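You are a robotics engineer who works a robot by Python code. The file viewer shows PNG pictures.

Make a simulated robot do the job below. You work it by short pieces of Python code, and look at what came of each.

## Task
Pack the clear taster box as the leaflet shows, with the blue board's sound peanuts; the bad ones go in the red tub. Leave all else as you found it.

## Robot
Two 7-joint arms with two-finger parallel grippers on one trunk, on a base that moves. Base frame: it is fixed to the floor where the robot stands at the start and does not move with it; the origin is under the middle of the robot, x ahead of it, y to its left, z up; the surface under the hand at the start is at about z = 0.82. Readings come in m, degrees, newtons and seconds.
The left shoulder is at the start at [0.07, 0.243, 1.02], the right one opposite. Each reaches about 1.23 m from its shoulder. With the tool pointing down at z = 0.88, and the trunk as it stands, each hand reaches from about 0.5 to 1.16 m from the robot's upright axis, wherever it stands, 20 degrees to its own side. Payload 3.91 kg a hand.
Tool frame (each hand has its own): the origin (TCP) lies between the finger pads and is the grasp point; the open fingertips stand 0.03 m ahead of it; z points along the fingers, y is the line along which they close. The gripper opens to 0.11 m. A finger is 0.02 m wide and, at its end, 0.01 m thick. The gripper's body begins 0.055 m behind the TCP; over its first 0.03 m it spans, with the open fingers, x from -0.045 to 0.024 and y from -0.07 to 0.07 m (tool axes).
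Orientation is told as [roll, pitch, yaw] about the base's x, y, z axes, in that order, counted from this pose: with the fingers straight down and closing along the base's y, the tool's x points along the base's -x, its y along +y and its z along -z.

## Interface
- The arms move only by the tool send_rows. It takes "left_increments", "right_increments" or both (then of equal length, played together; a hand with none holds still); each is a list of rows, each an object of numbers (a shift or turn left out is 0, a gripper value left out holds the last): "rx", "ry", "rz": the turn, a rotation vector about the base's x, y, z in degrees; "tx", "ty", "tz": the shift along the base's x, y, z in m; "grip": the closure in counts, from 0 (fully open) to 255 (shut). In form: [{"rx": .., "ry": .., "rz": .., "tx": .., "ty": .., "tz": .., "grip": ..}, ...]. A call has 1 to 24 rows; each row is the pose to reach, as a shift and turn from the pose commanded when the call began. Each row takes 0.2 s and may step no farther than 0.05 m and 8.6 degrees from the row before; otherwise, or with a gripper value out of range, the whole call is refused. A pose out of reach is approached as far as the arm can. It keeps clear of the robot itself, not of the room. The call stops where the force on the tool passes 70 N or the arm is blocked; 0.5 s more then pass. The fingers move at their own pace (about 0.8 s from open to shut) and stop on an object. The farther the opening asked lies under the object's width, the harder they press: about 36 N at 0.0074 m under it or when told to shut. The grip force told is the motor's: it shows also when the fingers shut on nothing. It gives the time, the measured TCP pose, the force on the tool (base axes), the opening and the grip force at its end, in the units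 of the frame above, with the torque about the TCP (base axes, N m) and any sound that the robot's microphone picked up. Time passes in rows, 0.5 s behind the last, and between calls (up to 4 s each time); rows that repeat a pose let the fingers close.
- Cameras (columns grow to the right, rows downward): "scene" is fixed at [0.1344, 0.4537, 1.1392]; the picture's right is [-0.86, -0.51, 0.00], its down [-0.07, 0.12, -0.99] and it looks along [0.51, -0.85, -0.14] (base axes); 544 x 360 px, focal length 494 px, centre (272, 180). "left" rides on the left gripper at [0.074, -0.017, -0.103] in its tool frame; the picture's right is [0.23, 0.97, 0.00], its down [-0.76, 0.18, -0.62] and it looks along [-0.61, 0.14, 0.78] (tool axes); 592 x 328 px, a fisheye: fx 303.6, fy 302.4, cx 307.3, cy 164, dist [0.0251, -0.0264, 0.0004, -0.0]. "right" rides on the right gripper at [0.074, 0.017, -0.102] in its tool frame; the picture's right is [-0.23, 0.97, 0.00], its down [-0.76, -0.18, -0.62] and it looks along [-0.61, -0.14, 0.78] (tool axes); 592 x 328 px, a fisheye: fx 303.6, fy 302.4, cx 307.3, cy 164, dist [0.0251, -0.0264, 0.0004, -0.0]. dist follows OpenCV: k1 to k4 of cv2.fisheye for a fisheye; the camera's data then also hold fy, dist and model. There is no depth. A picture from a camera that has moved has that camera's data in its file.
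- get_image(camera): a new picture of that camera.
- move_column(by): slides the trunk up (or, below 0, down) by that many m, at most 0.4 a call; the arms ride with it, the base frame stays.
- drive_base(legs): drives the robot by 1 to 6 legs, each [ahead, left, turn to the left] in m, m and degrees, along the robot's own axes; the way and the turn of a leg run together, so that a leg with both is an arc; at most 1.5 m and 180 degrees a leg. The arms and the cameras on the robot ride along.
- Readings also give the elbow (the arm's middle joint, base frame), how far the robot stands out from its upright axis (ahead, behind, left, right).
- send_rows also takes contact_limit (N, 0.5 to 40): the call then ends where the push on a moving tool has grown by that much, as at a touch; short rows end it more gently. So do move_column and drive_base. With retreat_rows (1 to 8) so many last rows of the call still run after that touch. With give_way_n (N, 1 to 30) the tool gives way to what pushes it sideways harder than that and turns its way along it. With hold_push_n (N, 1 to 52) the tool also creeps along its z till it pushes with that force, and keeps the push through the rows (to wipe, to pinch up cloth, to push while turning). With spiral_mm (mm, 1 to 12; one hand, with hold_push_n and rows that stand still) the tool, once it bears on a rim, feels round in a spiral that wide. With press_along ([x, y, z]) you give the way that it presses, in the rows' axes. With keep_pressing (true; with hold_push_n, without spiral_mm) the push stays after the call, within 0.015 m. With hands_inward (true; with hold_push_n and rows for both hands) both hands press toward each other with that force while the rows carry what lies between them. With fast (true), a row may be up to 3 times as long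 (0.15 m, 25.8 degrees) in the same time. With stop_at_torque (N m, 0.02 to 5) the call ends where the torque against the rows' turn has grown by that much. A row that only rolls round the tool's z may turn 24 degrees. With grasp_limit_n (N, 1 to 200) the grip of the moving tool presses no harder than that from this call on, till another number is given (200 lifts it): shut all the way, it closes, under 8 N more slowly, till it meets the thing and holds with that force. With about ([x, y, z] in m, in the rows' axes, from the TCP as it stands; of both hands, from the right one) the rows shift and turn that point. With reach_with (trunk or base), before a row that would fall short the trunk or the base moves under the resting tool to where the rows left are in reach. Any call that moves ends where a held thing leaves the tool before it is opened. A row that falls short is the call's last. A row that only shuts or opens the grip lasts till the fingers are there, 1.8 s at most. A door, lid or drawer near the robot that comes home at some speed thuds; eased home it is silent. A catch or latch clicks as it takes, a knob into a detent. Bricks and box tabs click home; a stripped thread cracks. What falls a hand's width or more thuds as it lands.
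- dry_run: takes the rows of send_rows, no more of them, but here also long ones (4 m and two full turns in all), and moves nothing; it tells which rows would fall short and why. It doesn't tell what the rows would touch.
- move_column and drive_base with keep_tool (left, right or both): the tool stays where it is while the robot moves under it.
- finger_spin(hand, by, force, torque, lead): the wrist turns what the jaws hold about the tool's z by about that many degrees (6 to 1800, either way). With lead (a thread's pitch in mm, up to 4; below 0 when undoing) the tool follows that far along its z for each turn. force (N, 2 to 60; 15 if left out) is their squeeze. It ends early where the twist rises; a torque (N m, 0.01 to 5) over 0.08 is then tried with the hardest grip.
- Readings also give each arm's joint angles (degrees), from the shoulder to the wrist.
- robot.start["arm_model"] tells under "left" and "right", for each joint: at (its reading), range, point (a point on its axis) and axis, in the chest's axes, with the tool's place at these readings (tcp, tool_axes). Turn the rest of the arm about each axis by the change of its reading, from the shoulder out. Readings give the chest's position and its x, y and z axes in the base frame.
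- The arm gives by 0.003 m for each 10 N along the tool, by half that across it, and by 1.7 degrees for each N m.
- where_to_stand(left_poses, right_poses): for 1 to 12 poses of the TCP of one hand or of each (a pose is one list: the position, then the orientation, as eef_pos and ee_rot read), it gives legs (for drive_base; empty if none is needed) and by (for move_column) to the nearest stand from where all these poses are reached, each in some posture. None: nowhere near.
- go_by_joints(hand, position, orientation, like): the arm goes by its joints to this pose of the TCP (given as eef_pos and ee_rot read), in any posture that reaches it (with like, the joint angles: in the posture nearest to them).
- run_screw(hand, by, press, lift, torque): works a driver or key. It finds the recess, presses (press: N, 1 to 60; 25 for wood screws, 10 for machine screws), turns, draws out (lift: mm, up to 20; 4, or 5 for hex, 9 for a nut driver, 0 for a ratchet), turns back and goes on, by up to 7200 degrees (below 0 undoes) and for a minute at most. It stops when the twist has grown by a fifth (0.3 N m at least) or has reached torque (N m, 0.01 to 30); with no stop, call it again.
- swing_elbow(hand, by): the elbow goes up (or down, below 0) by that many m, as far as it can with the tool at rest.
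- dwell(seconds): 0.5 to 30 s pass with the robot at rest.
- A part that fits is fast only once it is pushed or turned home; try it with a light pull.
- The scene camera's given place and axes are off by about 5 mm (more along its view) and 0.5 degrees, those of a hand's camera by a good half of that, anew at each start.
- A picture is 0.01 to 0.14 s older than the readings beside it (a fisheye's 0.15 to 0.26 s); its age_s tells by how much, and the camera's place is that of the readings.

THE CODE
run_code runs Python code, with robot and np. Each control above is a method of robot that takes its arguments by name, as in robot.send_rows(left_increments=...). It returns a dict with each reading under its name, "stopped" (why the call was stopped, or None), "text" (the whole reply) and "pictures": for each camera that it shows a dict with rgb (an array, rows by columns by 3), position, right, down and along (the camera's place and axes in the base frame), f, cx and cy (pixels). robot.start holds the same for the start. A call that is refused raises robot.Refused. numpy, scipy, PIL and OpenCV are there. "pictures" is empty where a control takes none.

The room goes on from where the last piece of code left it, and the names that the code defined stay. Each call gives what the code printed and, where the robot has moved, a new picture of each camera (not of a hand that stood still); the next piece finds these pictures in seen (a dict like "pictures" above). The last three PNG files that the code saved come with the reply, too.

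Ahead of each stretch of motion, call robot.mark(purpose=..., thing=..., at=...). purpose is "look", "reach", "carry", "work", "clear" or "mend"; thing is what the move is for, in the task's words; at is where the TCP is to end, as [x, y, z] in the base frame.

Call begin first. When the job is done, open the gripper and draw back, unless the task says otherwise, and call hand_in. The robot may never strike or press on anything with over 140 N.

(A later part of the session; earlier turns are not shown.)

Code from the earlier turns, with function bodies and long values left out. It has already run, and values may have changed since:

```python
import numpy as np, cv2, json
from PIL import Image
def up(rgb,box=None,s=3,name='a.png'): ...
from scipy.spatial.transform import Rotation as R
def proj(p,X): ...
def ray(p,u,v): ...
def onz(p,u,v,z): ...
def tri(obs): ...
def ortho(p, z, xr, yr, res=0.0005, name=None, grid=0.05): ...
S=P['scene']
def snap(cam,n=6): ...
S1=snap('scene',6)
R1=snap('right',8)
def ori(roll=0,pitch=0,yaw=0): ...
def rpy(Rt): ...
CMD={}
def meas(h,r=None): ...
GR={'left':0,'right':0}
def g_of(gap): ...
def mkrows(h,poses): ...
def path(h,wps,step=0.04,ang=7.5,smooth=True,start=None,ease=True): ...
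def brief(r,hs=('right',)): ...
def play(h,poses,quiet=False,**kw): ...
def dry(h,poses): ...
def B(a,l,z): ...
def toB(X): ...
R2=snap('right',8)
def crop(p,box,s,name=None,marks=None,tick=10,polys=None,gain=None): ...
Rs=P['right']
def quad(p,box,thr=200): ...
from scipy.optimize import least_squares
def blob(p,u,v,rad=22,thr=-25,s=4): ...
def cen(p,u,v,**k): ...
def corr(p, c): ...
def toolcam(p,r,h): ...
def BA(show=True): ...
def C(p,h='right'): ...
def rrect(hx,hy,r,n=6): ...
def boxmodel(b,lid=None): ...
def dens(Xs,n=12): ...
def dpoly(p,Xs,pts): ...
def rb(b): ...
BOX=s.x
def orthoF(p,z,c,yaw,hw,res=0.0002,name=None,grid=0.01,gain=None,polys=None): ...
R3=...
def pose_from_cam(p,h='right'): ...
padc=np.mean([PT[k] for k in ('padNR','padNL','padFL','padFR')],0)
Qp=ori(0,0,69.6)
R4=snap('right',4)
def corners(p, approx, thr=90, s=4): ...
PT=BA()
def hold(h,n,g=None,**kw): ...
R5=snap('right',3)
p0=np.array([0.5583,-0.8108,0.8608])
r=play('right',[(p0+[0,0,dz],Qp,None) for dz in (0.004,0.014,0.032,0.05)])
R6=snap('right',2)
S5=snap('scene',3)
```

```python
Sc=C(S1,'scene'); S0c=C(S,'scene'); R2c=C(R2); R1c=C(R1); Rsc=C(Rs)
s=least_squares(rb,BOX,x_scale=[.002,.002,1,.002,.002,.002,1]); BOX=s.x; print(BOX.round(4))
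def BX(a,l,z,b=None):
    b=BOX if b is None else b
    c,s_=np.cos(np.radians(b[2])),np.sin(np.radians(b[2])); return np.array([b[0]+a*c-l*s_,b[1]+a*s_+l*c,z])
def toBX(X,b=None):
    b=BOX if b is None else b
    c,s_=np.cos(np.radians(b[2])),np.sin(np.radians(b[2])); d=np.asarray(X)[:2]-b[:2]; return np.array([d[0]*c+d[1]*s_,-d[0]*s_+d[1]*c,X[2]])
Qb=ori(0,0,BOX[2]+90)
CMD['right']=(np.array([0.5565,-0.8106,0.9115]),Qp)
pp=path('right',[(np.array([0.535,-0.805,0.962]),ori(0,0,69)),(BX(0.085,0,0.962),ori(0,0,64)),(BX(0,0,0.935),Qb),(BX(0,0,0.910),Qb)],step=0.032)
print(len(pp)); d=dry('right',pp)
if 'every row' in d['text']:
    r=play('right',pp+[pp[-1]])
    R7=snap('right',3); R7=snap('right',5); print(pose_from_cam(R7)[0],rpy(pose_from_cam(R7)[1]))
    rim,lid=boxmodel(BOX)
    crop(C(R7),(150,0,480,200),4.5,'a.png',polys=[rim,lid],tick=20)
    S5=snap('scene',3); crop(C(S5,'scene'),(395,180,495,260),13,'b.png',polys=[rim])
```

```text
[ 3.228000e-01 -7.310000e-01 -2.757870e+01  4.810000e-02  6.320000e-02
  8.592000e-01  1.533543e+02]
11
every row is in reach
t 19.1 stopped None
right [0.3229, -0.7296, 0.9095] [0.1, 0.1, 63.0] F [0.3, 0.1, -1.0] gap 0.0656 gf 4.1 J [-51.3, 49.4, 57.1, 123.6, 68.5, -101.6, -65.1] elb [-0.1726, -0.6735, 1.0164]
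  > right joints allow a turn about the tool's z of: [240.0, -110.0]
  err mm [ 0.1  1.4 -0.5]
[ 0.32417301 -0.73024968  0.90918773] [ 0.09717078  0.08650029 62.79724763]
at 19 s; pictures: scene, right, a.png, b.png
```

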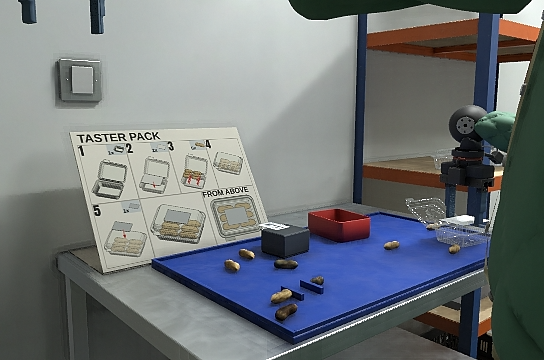

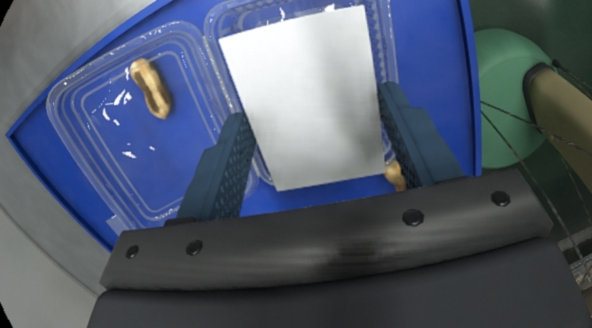

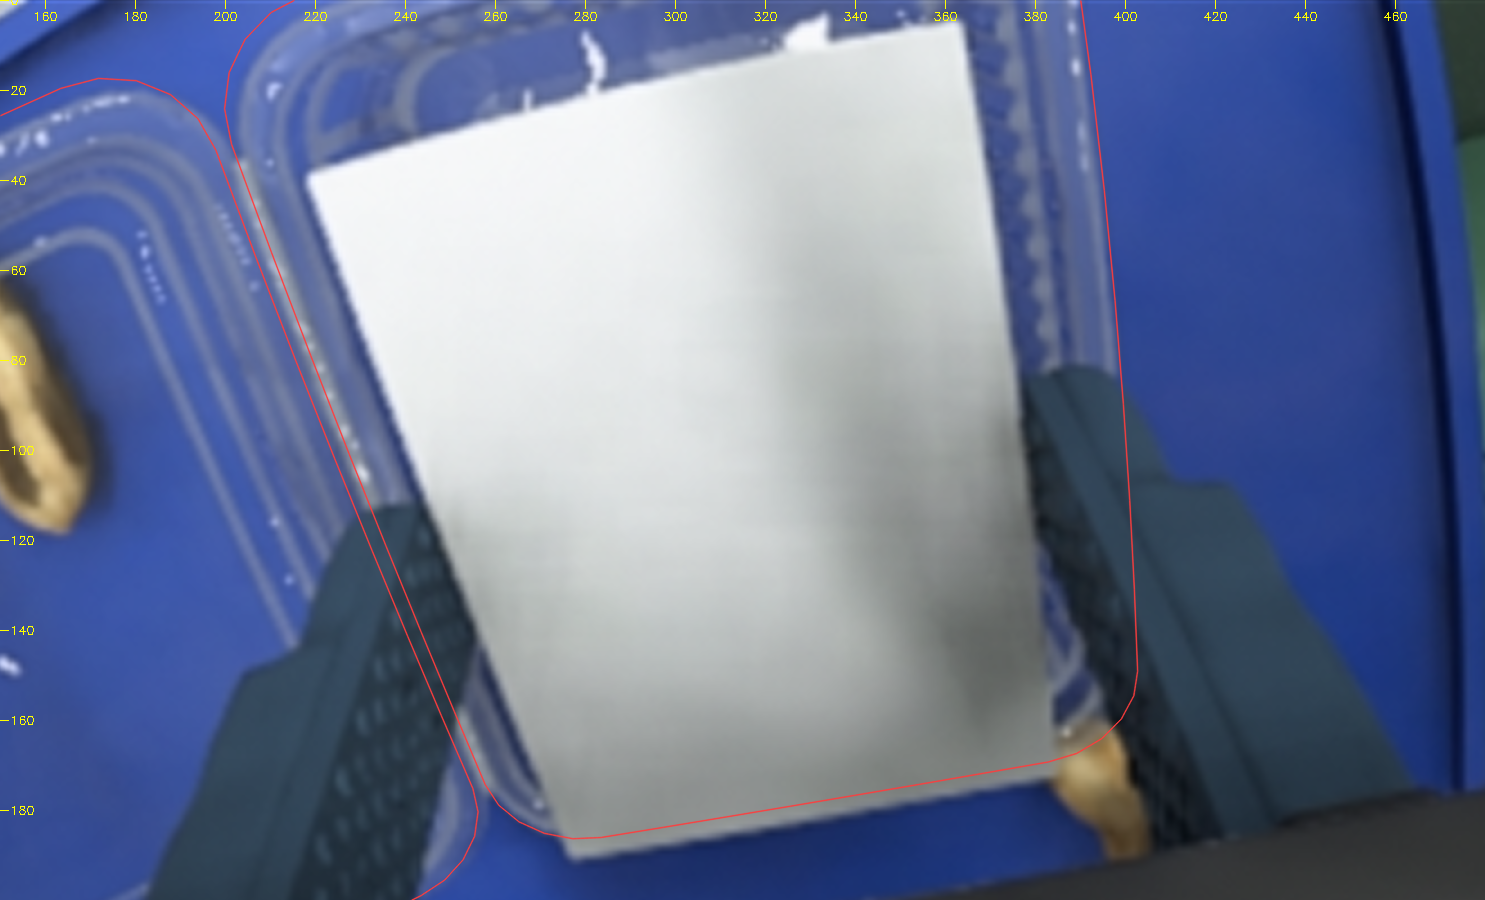

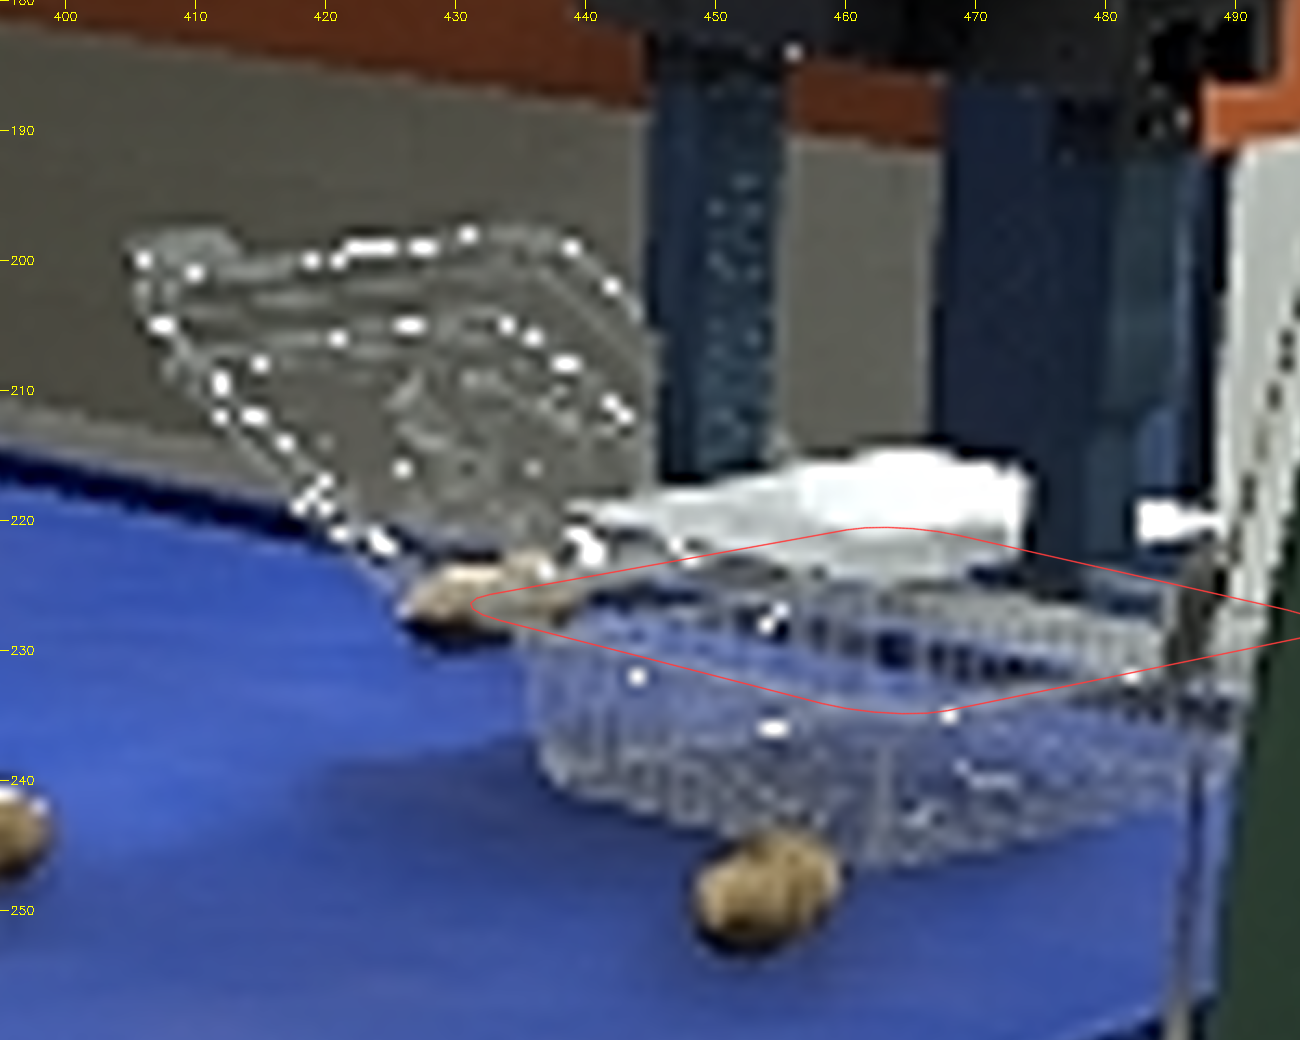

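```python
R7c=C(R7); t7,Q7=pose_from_cam(R7)
c7=corners(R7,[(218,38.5),(364,4.5),(386,172),(277,191)])
for z in (0.875,0.877,0.879):
    X=np.array([toBX(onz(R7c,u,v,z)) for u,v in c7]); print(z,(X[:,:2]*1000).round(1).tolist(),(X.mean(0)*1000).round(1))
print('tcp',toBX(t7))
a=orthoF(R7c,BOX[5],BOX[:2],BOX[2],0.08,gain=0.8); b=orthoF(R7c,0.8365,BX(0.107,-0.022,0),BOX[2],0.08,gain=0.8)
Image.fromarray(np.hstack([a,b])).save('a.png')
```

```text
0.875 [[35.4, -46.1], [-32.3, -46.1], [-33.0, 52.3], [34.5, 52.7]] [  1.1   3.2 875. ]
0.877 [[34.7, -46.4], [-32.0, -46.4], [-32.7, 50.5], [33.8, 50.9]] [  0.9   2.1 877. ]
0.879 [[34.0, -46.8], [-31.7, -46.8], [-32.4, 48.7], [33.1, 49.1]] [7.00e-01 1.00e+00 8.79e+02]
tcp [8.64998941e-04 1.27924054e-03 9.09187731e-01]
at 19 s; pictures: a.png
```

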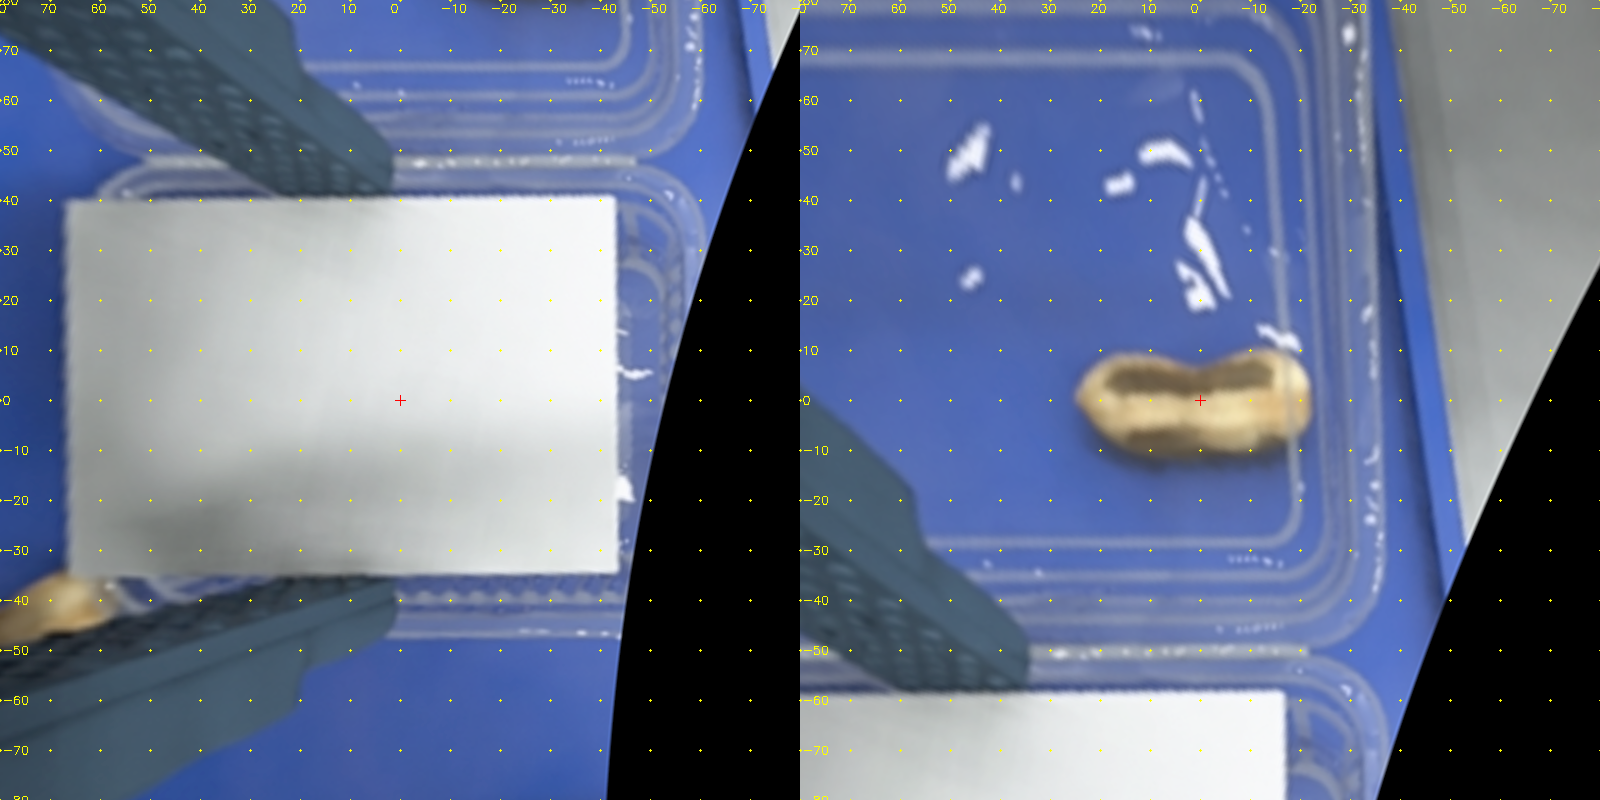

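```python
a=crop(R7,(115,45,195,130),7); b=crop(R4,(512,0,592,85),7); c=crop(R2,(225,120,305,205),7)
Image.fromarray(np.hstack([a,b,c])).save('a.png')
a=crop(R2,(315,15,385,70),10); b=crop(R2,(530,40,592,95),10)
Image.fromarray(np.hstack([a,b])).save('b.png')
```

```text
at 19 s; pictures: a.png, b.png
```

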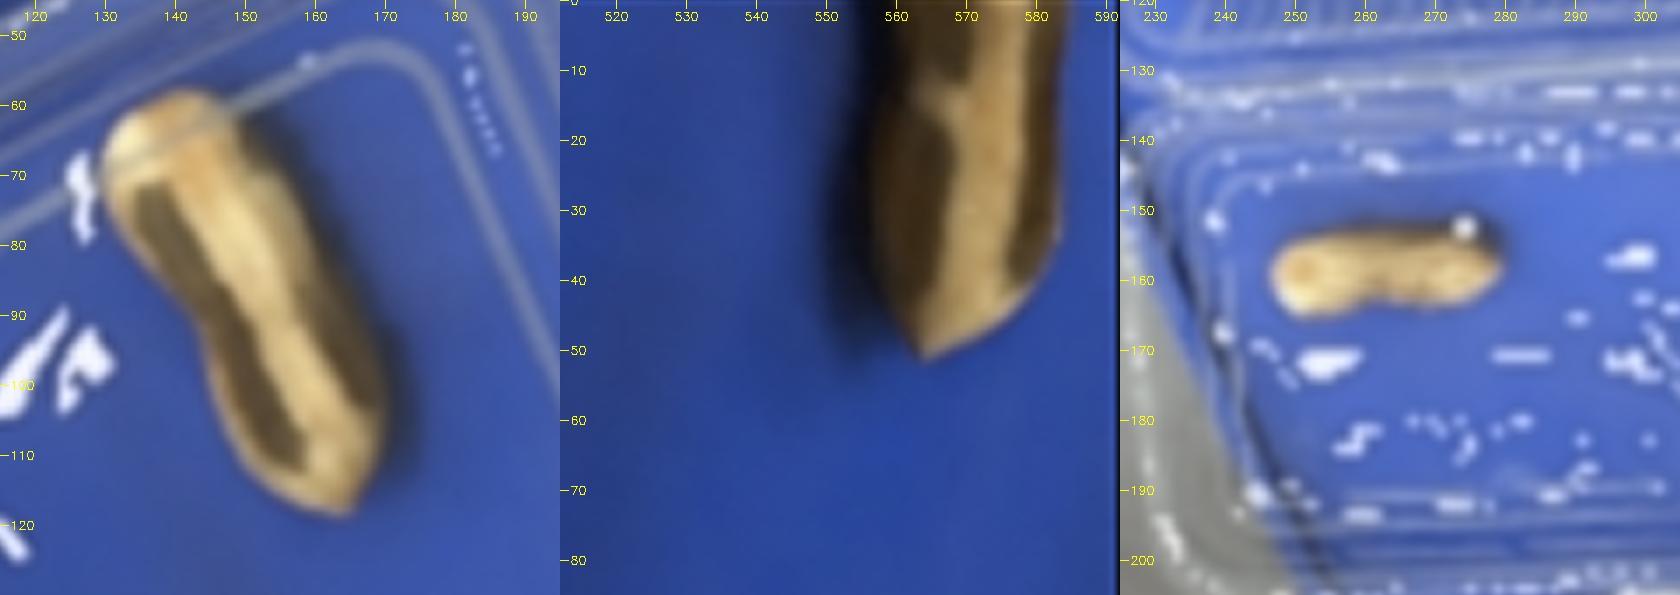

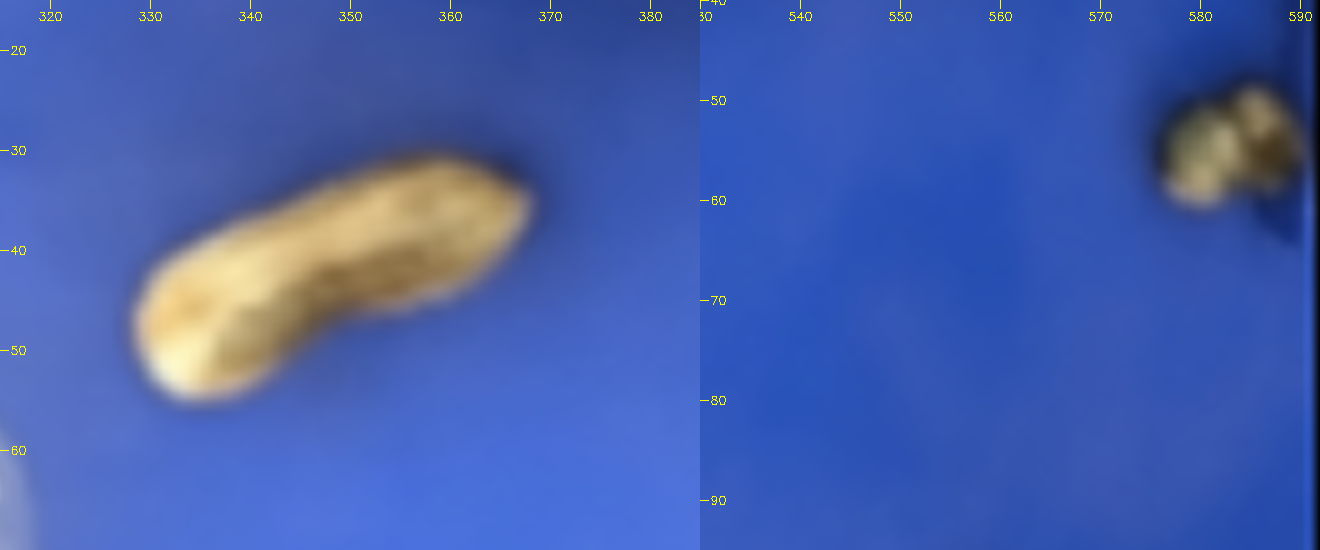

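```python
CMD['right']=(t7,Q7)
tp=BX(0.0002,0.0,0.8945); Qb=ori(0,0,BOX[2]+89.9)
robot.mark(purpose="carry", thing="pad", at=tp.tolist())
r=play('right',[(tp+[0,0,dz],Qb,None) for dz in (0.009,0.003,0,0)])
robot.mark(purpose="clear", thing="pad", at=(tp+[0,0,0.03]).tolist())
r=play('right',[(tp,Qb,g_of(0.074)),(tp,Qb,g_of(0.074)),(tp+[0,0,0.01],Qb,None),(tp+[0,0,0.03],Qb,None)])
R8=snap('right',2); R8=snap('right',4); R8c=C(R8)
a=orthoF(R8c,0.831,BOX[:2],BOX[2],0.08,gain=0.9); Image.fromarray(a).save('a.png')
S5=snap('scene',3); crop(C(S5,'scene'),(395,180,495,260),13,'b.png',polys=[rim])
```

```text
t 20.1 stopped None
right [0.323, -0.7309, 0.8944] [0.3, 0.1, 62.5] F [-0.1, 0.3, -0.3] gap 0.0656 gf 3.4 J [-51.5, 49.0, 55.5, 123.0, 67.5, -99.9, -65.0] elb [-0.1778, -0.6717, 1.0152]
  > right joints allow a turn about the tool's z of: [240.0, -110.0]
  err mm [ 0.   0.2 -0.1]
t 21.7 stopped None
right [0.3214, -0.7305, 0.9254] [0.0, -0.4, 62.5] F [-0.7, -0.6, 0.9] gap 0.0738 gf 0.1 J [-51.2, 49.4, 58.6, 123.9, 69.8, -102.6, -64.6] elb [-0.1724, -0.6748, 1.0193]
  > right joints allow a turn about the tool's z of: [240.0, -110.0]
  err mm [-1.6  0.6  0.9]
at 22 s; pictures: scene, right, a.png, b.png
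```

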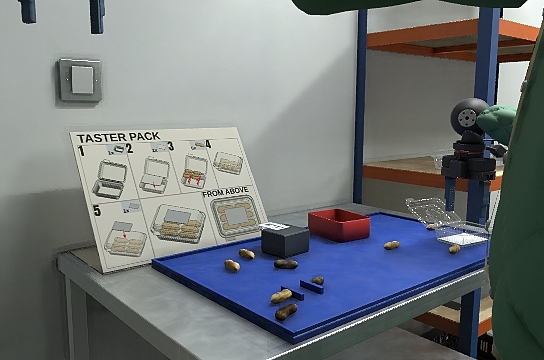

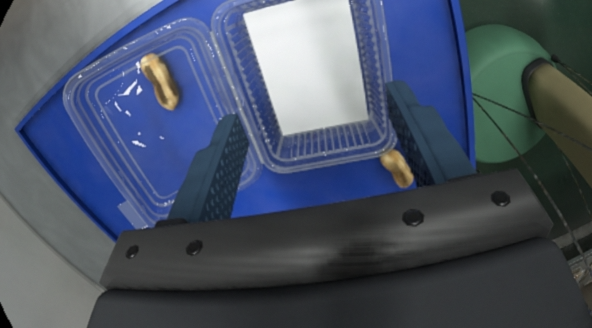

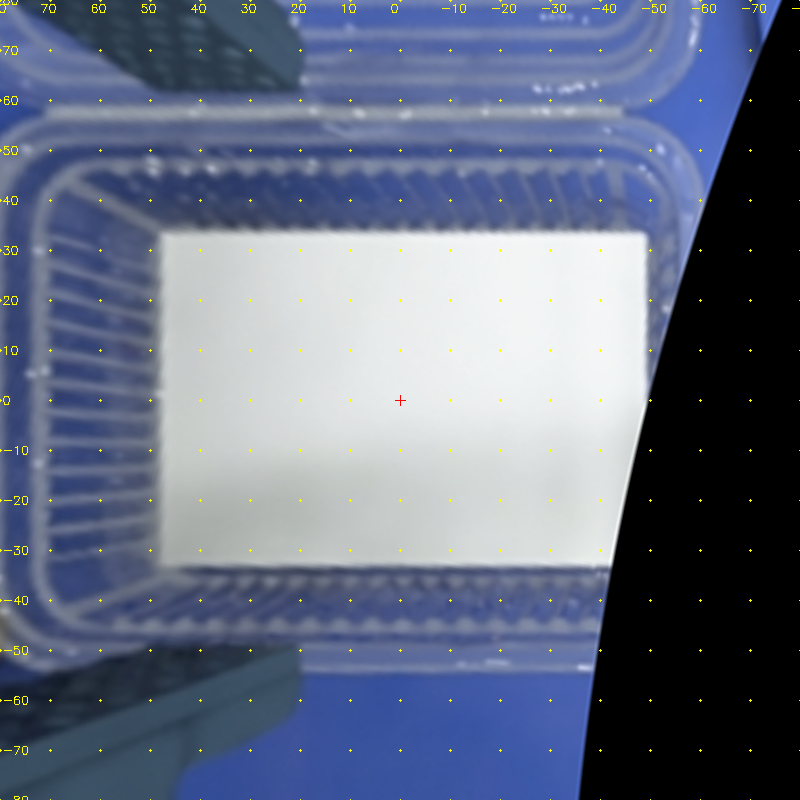

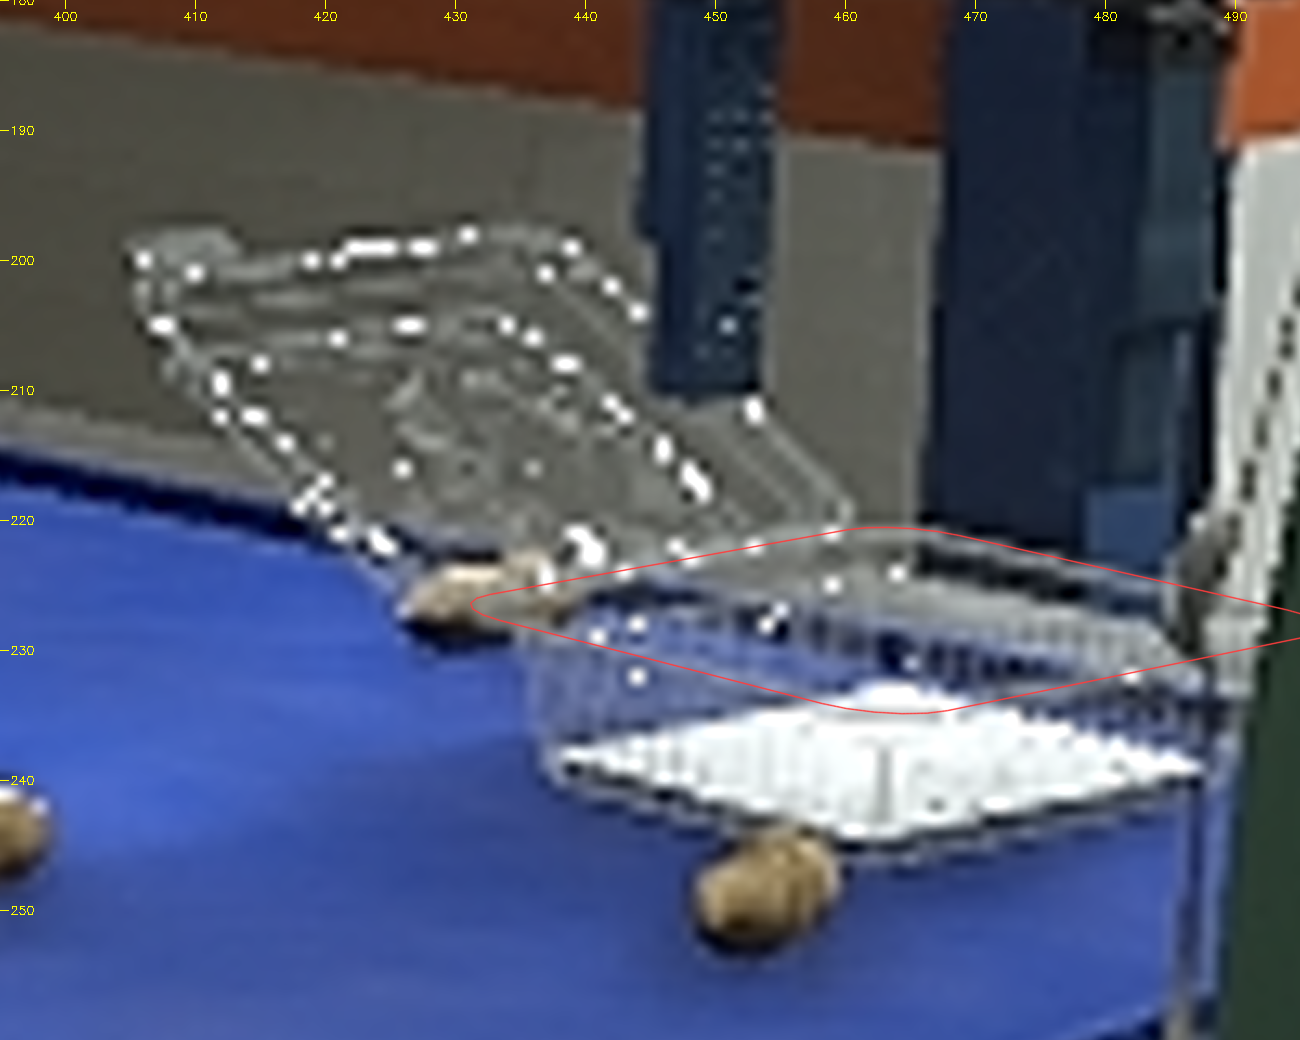

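```python
ZB=0.8285; TIP=0.033; ZP=ZB+0.0085
def pfit(p,X,z=None,hw=0.04,thr=-20,res=0.00025,show=False,sat=False):
    z=ZP if z is None else z
    n=int(2*hw/res); t=hw-np.arange(n)*res; A,Lf=np.meshgrid(t,t,indexing='ij')
    W=np.stack([X[0]+A,X[1]+Lf,np.full_like(A,z)],-1); uv=proj(p,W).astype(np.float32)
    im=cv2.remap(p['rgb'],uv[...,0],uv[...,1],cv2.INTER_LINEAR); f=im.astype(float)+1
    m=(f[...,0]/f[...,2]>(1.25 if sat else 0.98))&(f.sum(-1)>30)
    m=cv2.morphologyEx(m.astype(np.uint8),cv2.MORPH_CLOSE,np.ones((7,7)))
    m=cv2.morphologyEx(m,cv2.MORPH_OPEN,np.ones((9,9)))
    k,lab,st,ce=cv2.connectedComponentsWithStats(m)
    c=[i for i in range(1,k) if st[i,4]>1500]; i=min(c,key=lambda i:np.hypot(*(ce[i]-n/2)))
    pts=W[lab==i][:,:2]; mu=pts.mean(0); V=np.linalg.svd(pts-mu,full_matrices=False)[2]
    ang=np.degrees(np.arctan2(V[0,1],V[0,0]))%180; u=np.array([np.cos(np.radians(ang)),np.sin(np.radians(ang))]); w=np.array([-u[1],u[0]])
    s=(pts-mu)@u; q=(pts-mu)@w; mid=np.abs(s-(s.max()+s.min())/2)<0.010
    c=mu+u*(s.max()+s.min())/2+w*(q[mid].max()+q[mid].min())/2
    out=dict(c=c.round(4),ang=round(ang,1),L=round((s.max()-s.min())*1e3,1),W=round((q.max()-q.min())*1e3,1),Wm=round((q[mid].max()-q[mid].min())*1e3,1))
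    if show:
        im=np.ascontiguousarray(im); cv2.drawContours(im,cv2.findContours((lab==i).astype(np.uint8),0,1)[0],-1,(255,0,0),1); out['im']=im
    return out
for n,X,vs in (('lid',PT['p_lid'],(R2c,R7c,R8c)),('near',PT['p_near'],(R2c,R8c)),('far1',PT['p_far1'],(R1c,)),('far2',PT['p_far2'],(R1c,))):
    for p in vs:
        f=pfit(p,X); print(n,f,toBX(np.r_[f['c'],0]).round(4))
def lidpoly(dz,inset,ang=None,b=None):
    b=BOX if b is None else b
    rr=rrect(b[3]-inset,b[4]-inset,max(0.016-inset,0.005)); p=np.c_[rr,np.full(len(rr),b[5]+dz)]
    hp=np.array([b[3]+0.001,0,b[5]]); p=R.from_euler('y',b[6] if ang is None else ang,degrees=True).apply(p-hp)+hp
    return np.array([BX(*q,b) for q in p])
pl=[lidpoly(0,0),lidpoly(0.011,0.010)]
crop(C(R3),(490,0,592,175),6,'a.png',gain=0.7,polys=pl)
crop(R8c,(55,5,265,235),5.5,'b.png',polys=pl)
crop(Sc,(395,190,495,260),14,'c.png',polys=pl)
for q in pl: print(np.array([toBX(x) for x in q]).max(0))
```

```text
lid {'c': array([ 0.4067, -0.8002]), 'ang': np.float64(65.3), 'L': np.float64(46.0), 'W': np.float64(20.7), 'Wm': np.float64(20.6)} [ 0.1064 -0.0225  0.    ]
lid {'c': array([ 0.4067, -0.7984]), 'ang': np.float64(63.2), 'L': np.float64(46.4), 'W': np.float64(21.3), 'Wm': np.float64(20.6)} [ 0.1056 -0.0209  0.    ]
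lid {'c': array([ 0.4055, -0.7997]), 'ang': np.float64(63.6), 'L': np.float64(46.5), 'W': np.float64(21.4), 'Wm': np.float64(20.1)} [ 0.1051 -0.0226  0.    ]
near {'c': array([ 0.3214, -0.6196]), 'ang': np.float64(85.6), 'L': np.float64(46.4), 'W': np.float64(18.1), 'Wm': np.float64(17.1)} [-0.0528  0.0981  0.    ]
near {'c': array([ 0.3211, -0.6207]), 'ang': np.float64(85.7), 'L': np.float64(48.6), 'W': np.float64(18.3), 'Wm': np.float64(18.1)} [-0.0526  0.097   0.    ]
far1 {'c': array([ 0.6774, -0.3584]), 'ang': np.float64(157.3), 'L': np.float64(46.3), 'W': np.float64(21.2), 'Wm': np.float64(20.9)} [0.1418 0.4944 0.    ]
far2 {'c': array([ 0.6611, -0.2839]), 'ang': np.float64(150.8), 'L': np.float64(45.5), 'W': np.float64(22.3), 'Wm': np.float64(21.6)} [0.0929 0.5529 0.    ]
[0.13591326 0.06322182 0.90276227]
[0.13190848 0.05322182 0.88844579]
at 22 s; pictures: a.png, b.png, c.png
```

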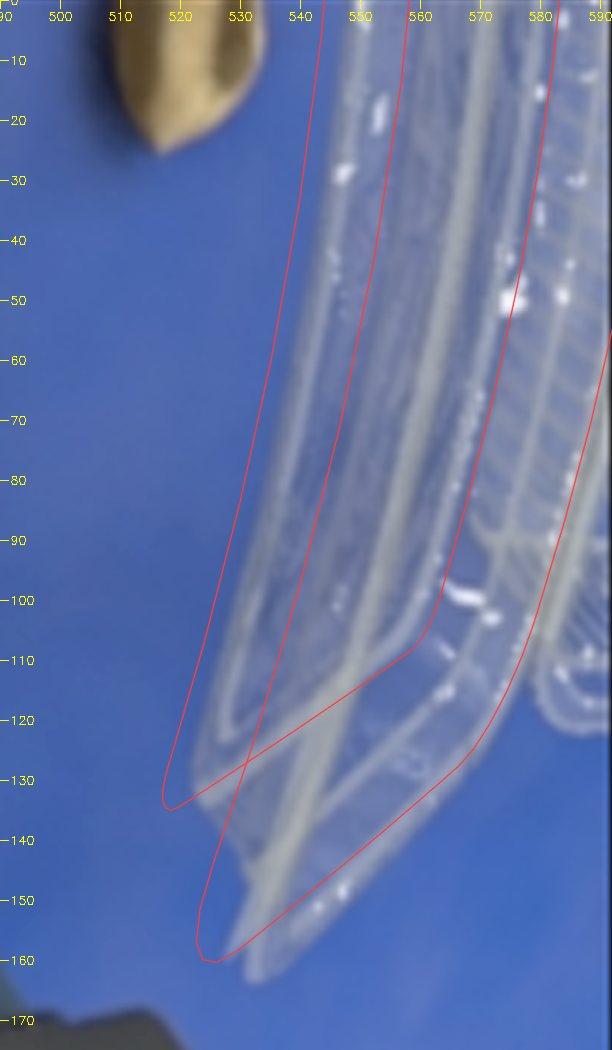

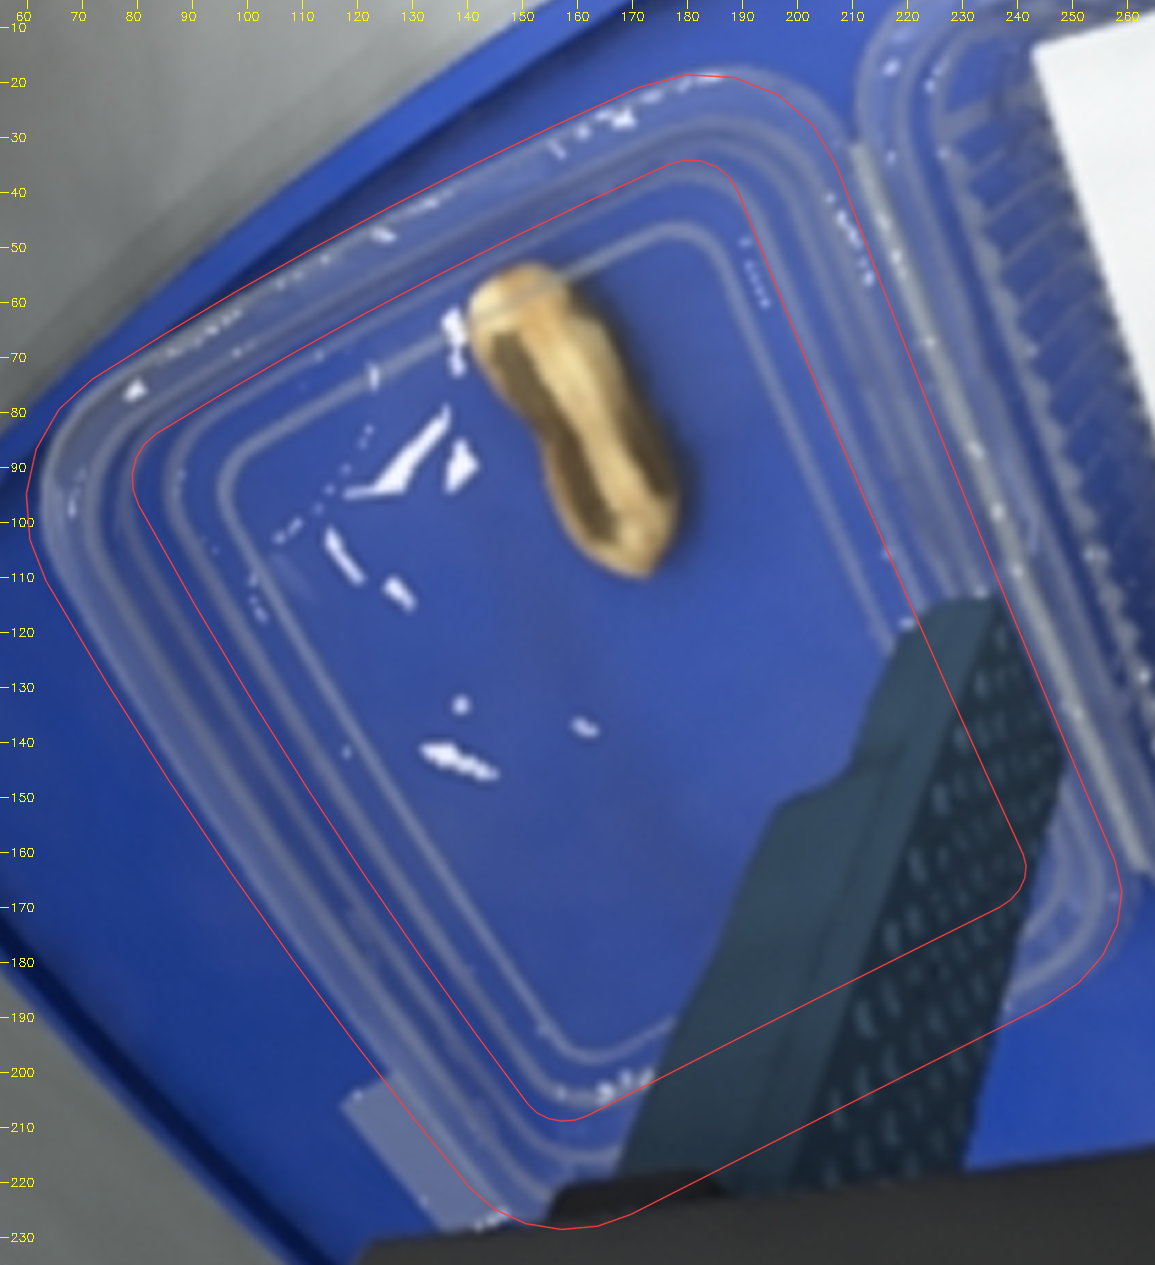

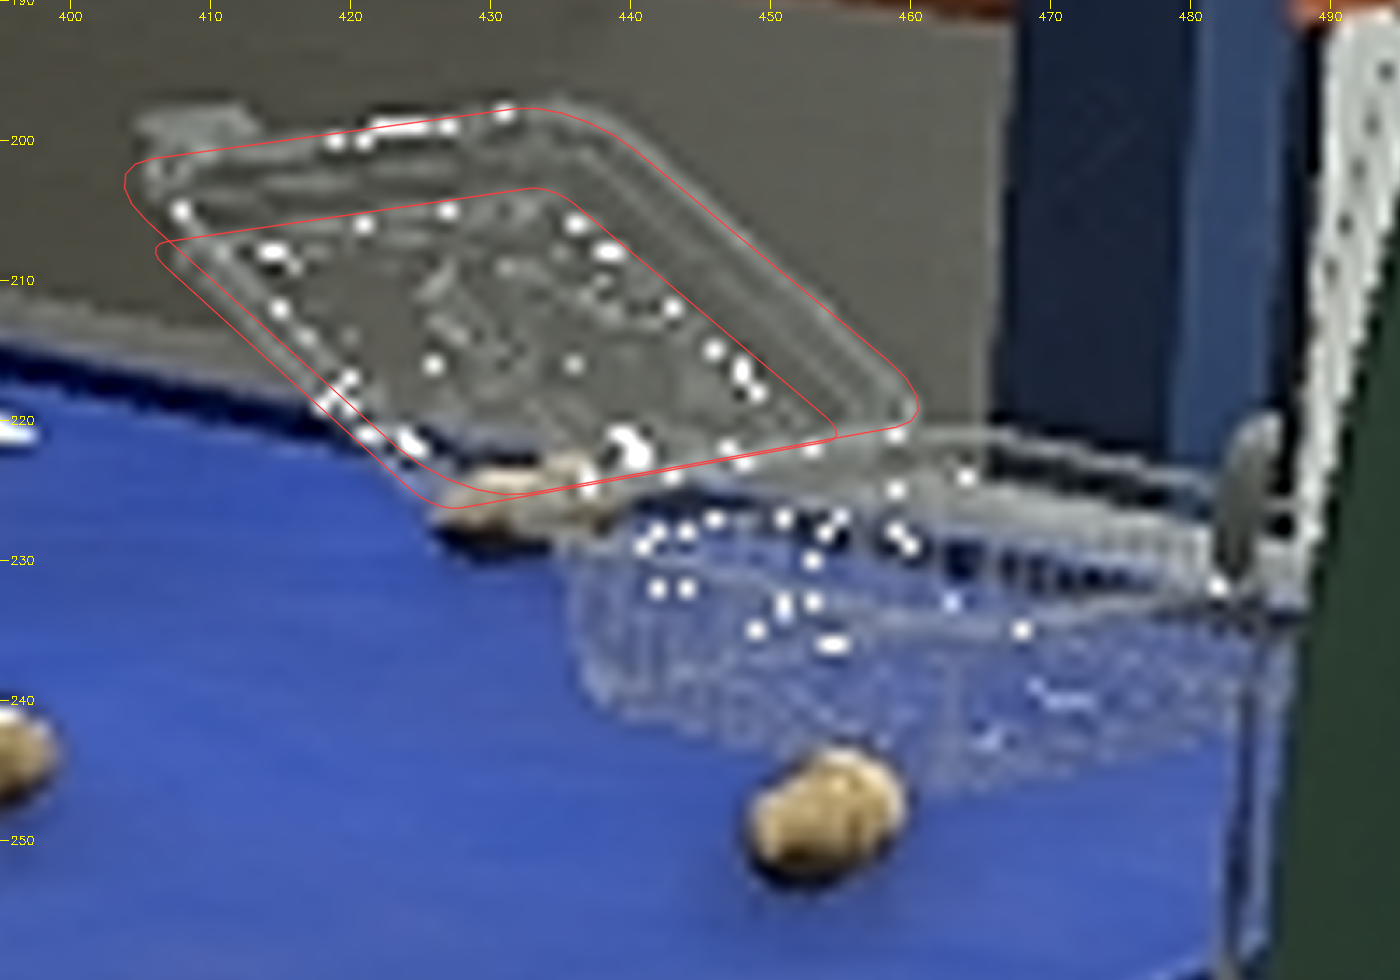

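```python
ZB=0.8303; TIP=0.0315; ZP=0.8378
pl_c=BX(0.1065,-0.022,ZP+0.0005)
Qg=ori(0,50,-26.5); off=np.array([-0.005,0,TIP-0.0055])   # peanut axis in tool frame
tg=pl_c-Qg.apply(off); zt=Qg.apply([0,0,1])
print(tg,toBX(tg),'low corner',(tg+Qg.apply([-0.01,0,TIP]))[2]-ZB)
wp=[(BX(0.03,-0.005,0.965),ori(0,3,50),g_of(0.068)),(BX(0.15,-0.02,0.975),ori(0,20,5),g_of(0.06)),(BX(0.195,-0.022,0.925),ori(0,42,-22),g_of(0.058)),(tg-0.045*zt,Qg,g_of(0.058))]
pp=path('right',wp,ang=7.8)
print(len(pp)); 
def clearance(poses,pts):
    # least distance of finger/body boxes to points
    out=[]
    for p,Q,g in poses:
        gap=0.11*(1-(g if g is not None else GR['right'])/255); q=Q.inv().apply(pts-p); dm=1
        for lo,hi in (([-.01,gap/2,0.003],[.01,gap/2+.01,TIP]),([-.01,-gap/2-.01,0.003],[.01,-gap/2,TIP]),([-.01,gap/2,-.055],[.01,gap/2+.015,0.003]),([-.01,-gap/2-.015,-.055],[.01,-gap/2,0.003]),([-.045,-.07,-.085],[.024,.07,-.055]),([-.05,-.07,-.22],[.095,.07,-.085])):
            d=np.linalg.norm(np.maximum(np.maximum(np.array(lo)-q,q-np.array(hi)),0),axis=1).min(); dm=min(dm,d)
        out.append(dm)
    return (np.array(out)*1000).round(0)
tab=np.array([BX(0.144,l,0.906) for l in np.linspace(0.02,0.05,5)])
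lidpts=np.vstack([dens(lidpoly(0,0)),dens(lidpoly(0.011,0.010)),tab])
print(clearance(pp,lidpts)); print(clearance([(tg-s*zt,Qg,g_of(0.058)) for s in (0.03,0.02,0.01,0)],lidpts))
d=dry('right',pp+[(tg,Qg,None)])
```

```text
[ 0.42197603 -0.80724231  0.8588427 ] [ 0.12320026 -0.02168554  0.8588427 ] low corner 0.0006344459311290462
15
[46. 65. 56. 44. 36. 34. 37. 41. 33. 22. 16. 15. 14.  7.  7.]
[7. 7. 7. 7.]
every row is in reach
at 22 s; pictures: scene
```

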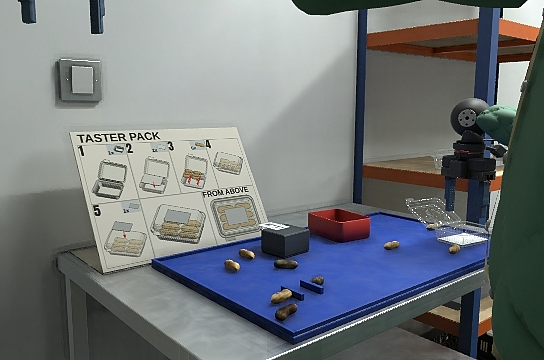

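```python
robot.mark(purpose="reach", thing="sound peanut under the lid", at=tg.tolist())
r=play('right',pp+[pp[-1]])
def look(h='right',n=4):
    snap(h,2); p=snap(h,n); return p,C(p,h),pose_from_cam(p,h)
R9,R9c,(t9,Q9)=look(); print('err',((t9-CMD['right'][0])*1000).round(1),rpy(Q9))
f=pfit(R9c,pl_c); print(f,toBX(np.r_[f['c'],0]))
crop(R9c,(150,0,480,220),4.5,'a.png',tick=20,marks=[pl_c],polys=[lidpoly(0,0)])
S5=snap('scene',3); crop(C(S5,'scene'),(340,150,495,260),9,'b.png')
```

```text
t 25.1 stopped None
right [0.4539, -0.8205, 0.8878] [-0.3, 50.2, -26.4] F [-0.1, 0.8, -0.4] gap 0.0585 gf 0.1 J [-44.8, 98.5, 11.4, 80.4, 116.7, -106.1, 15.2] elb [0.1568, -0.7767, 1.2774]
  > right joints allow a turn about the tool's z of: [180.0, -180.0]
  err mm [1.1 2.1 0. ]
err [-1.4  1.3  1.2] [ -0.46099532  50.08972445 -26.83178098]
{'c': array([ 0.4024, -0.7985]), 'ang': np.float64(64.6), 'L': np.float64(46.5), 'W': np.float64(19.3), 'Wm': np.float64(19.3)} [ 0.10180114 -0.02299963  0.        ]
at 25 s; pictures: scene, right, a.png, b.png
```

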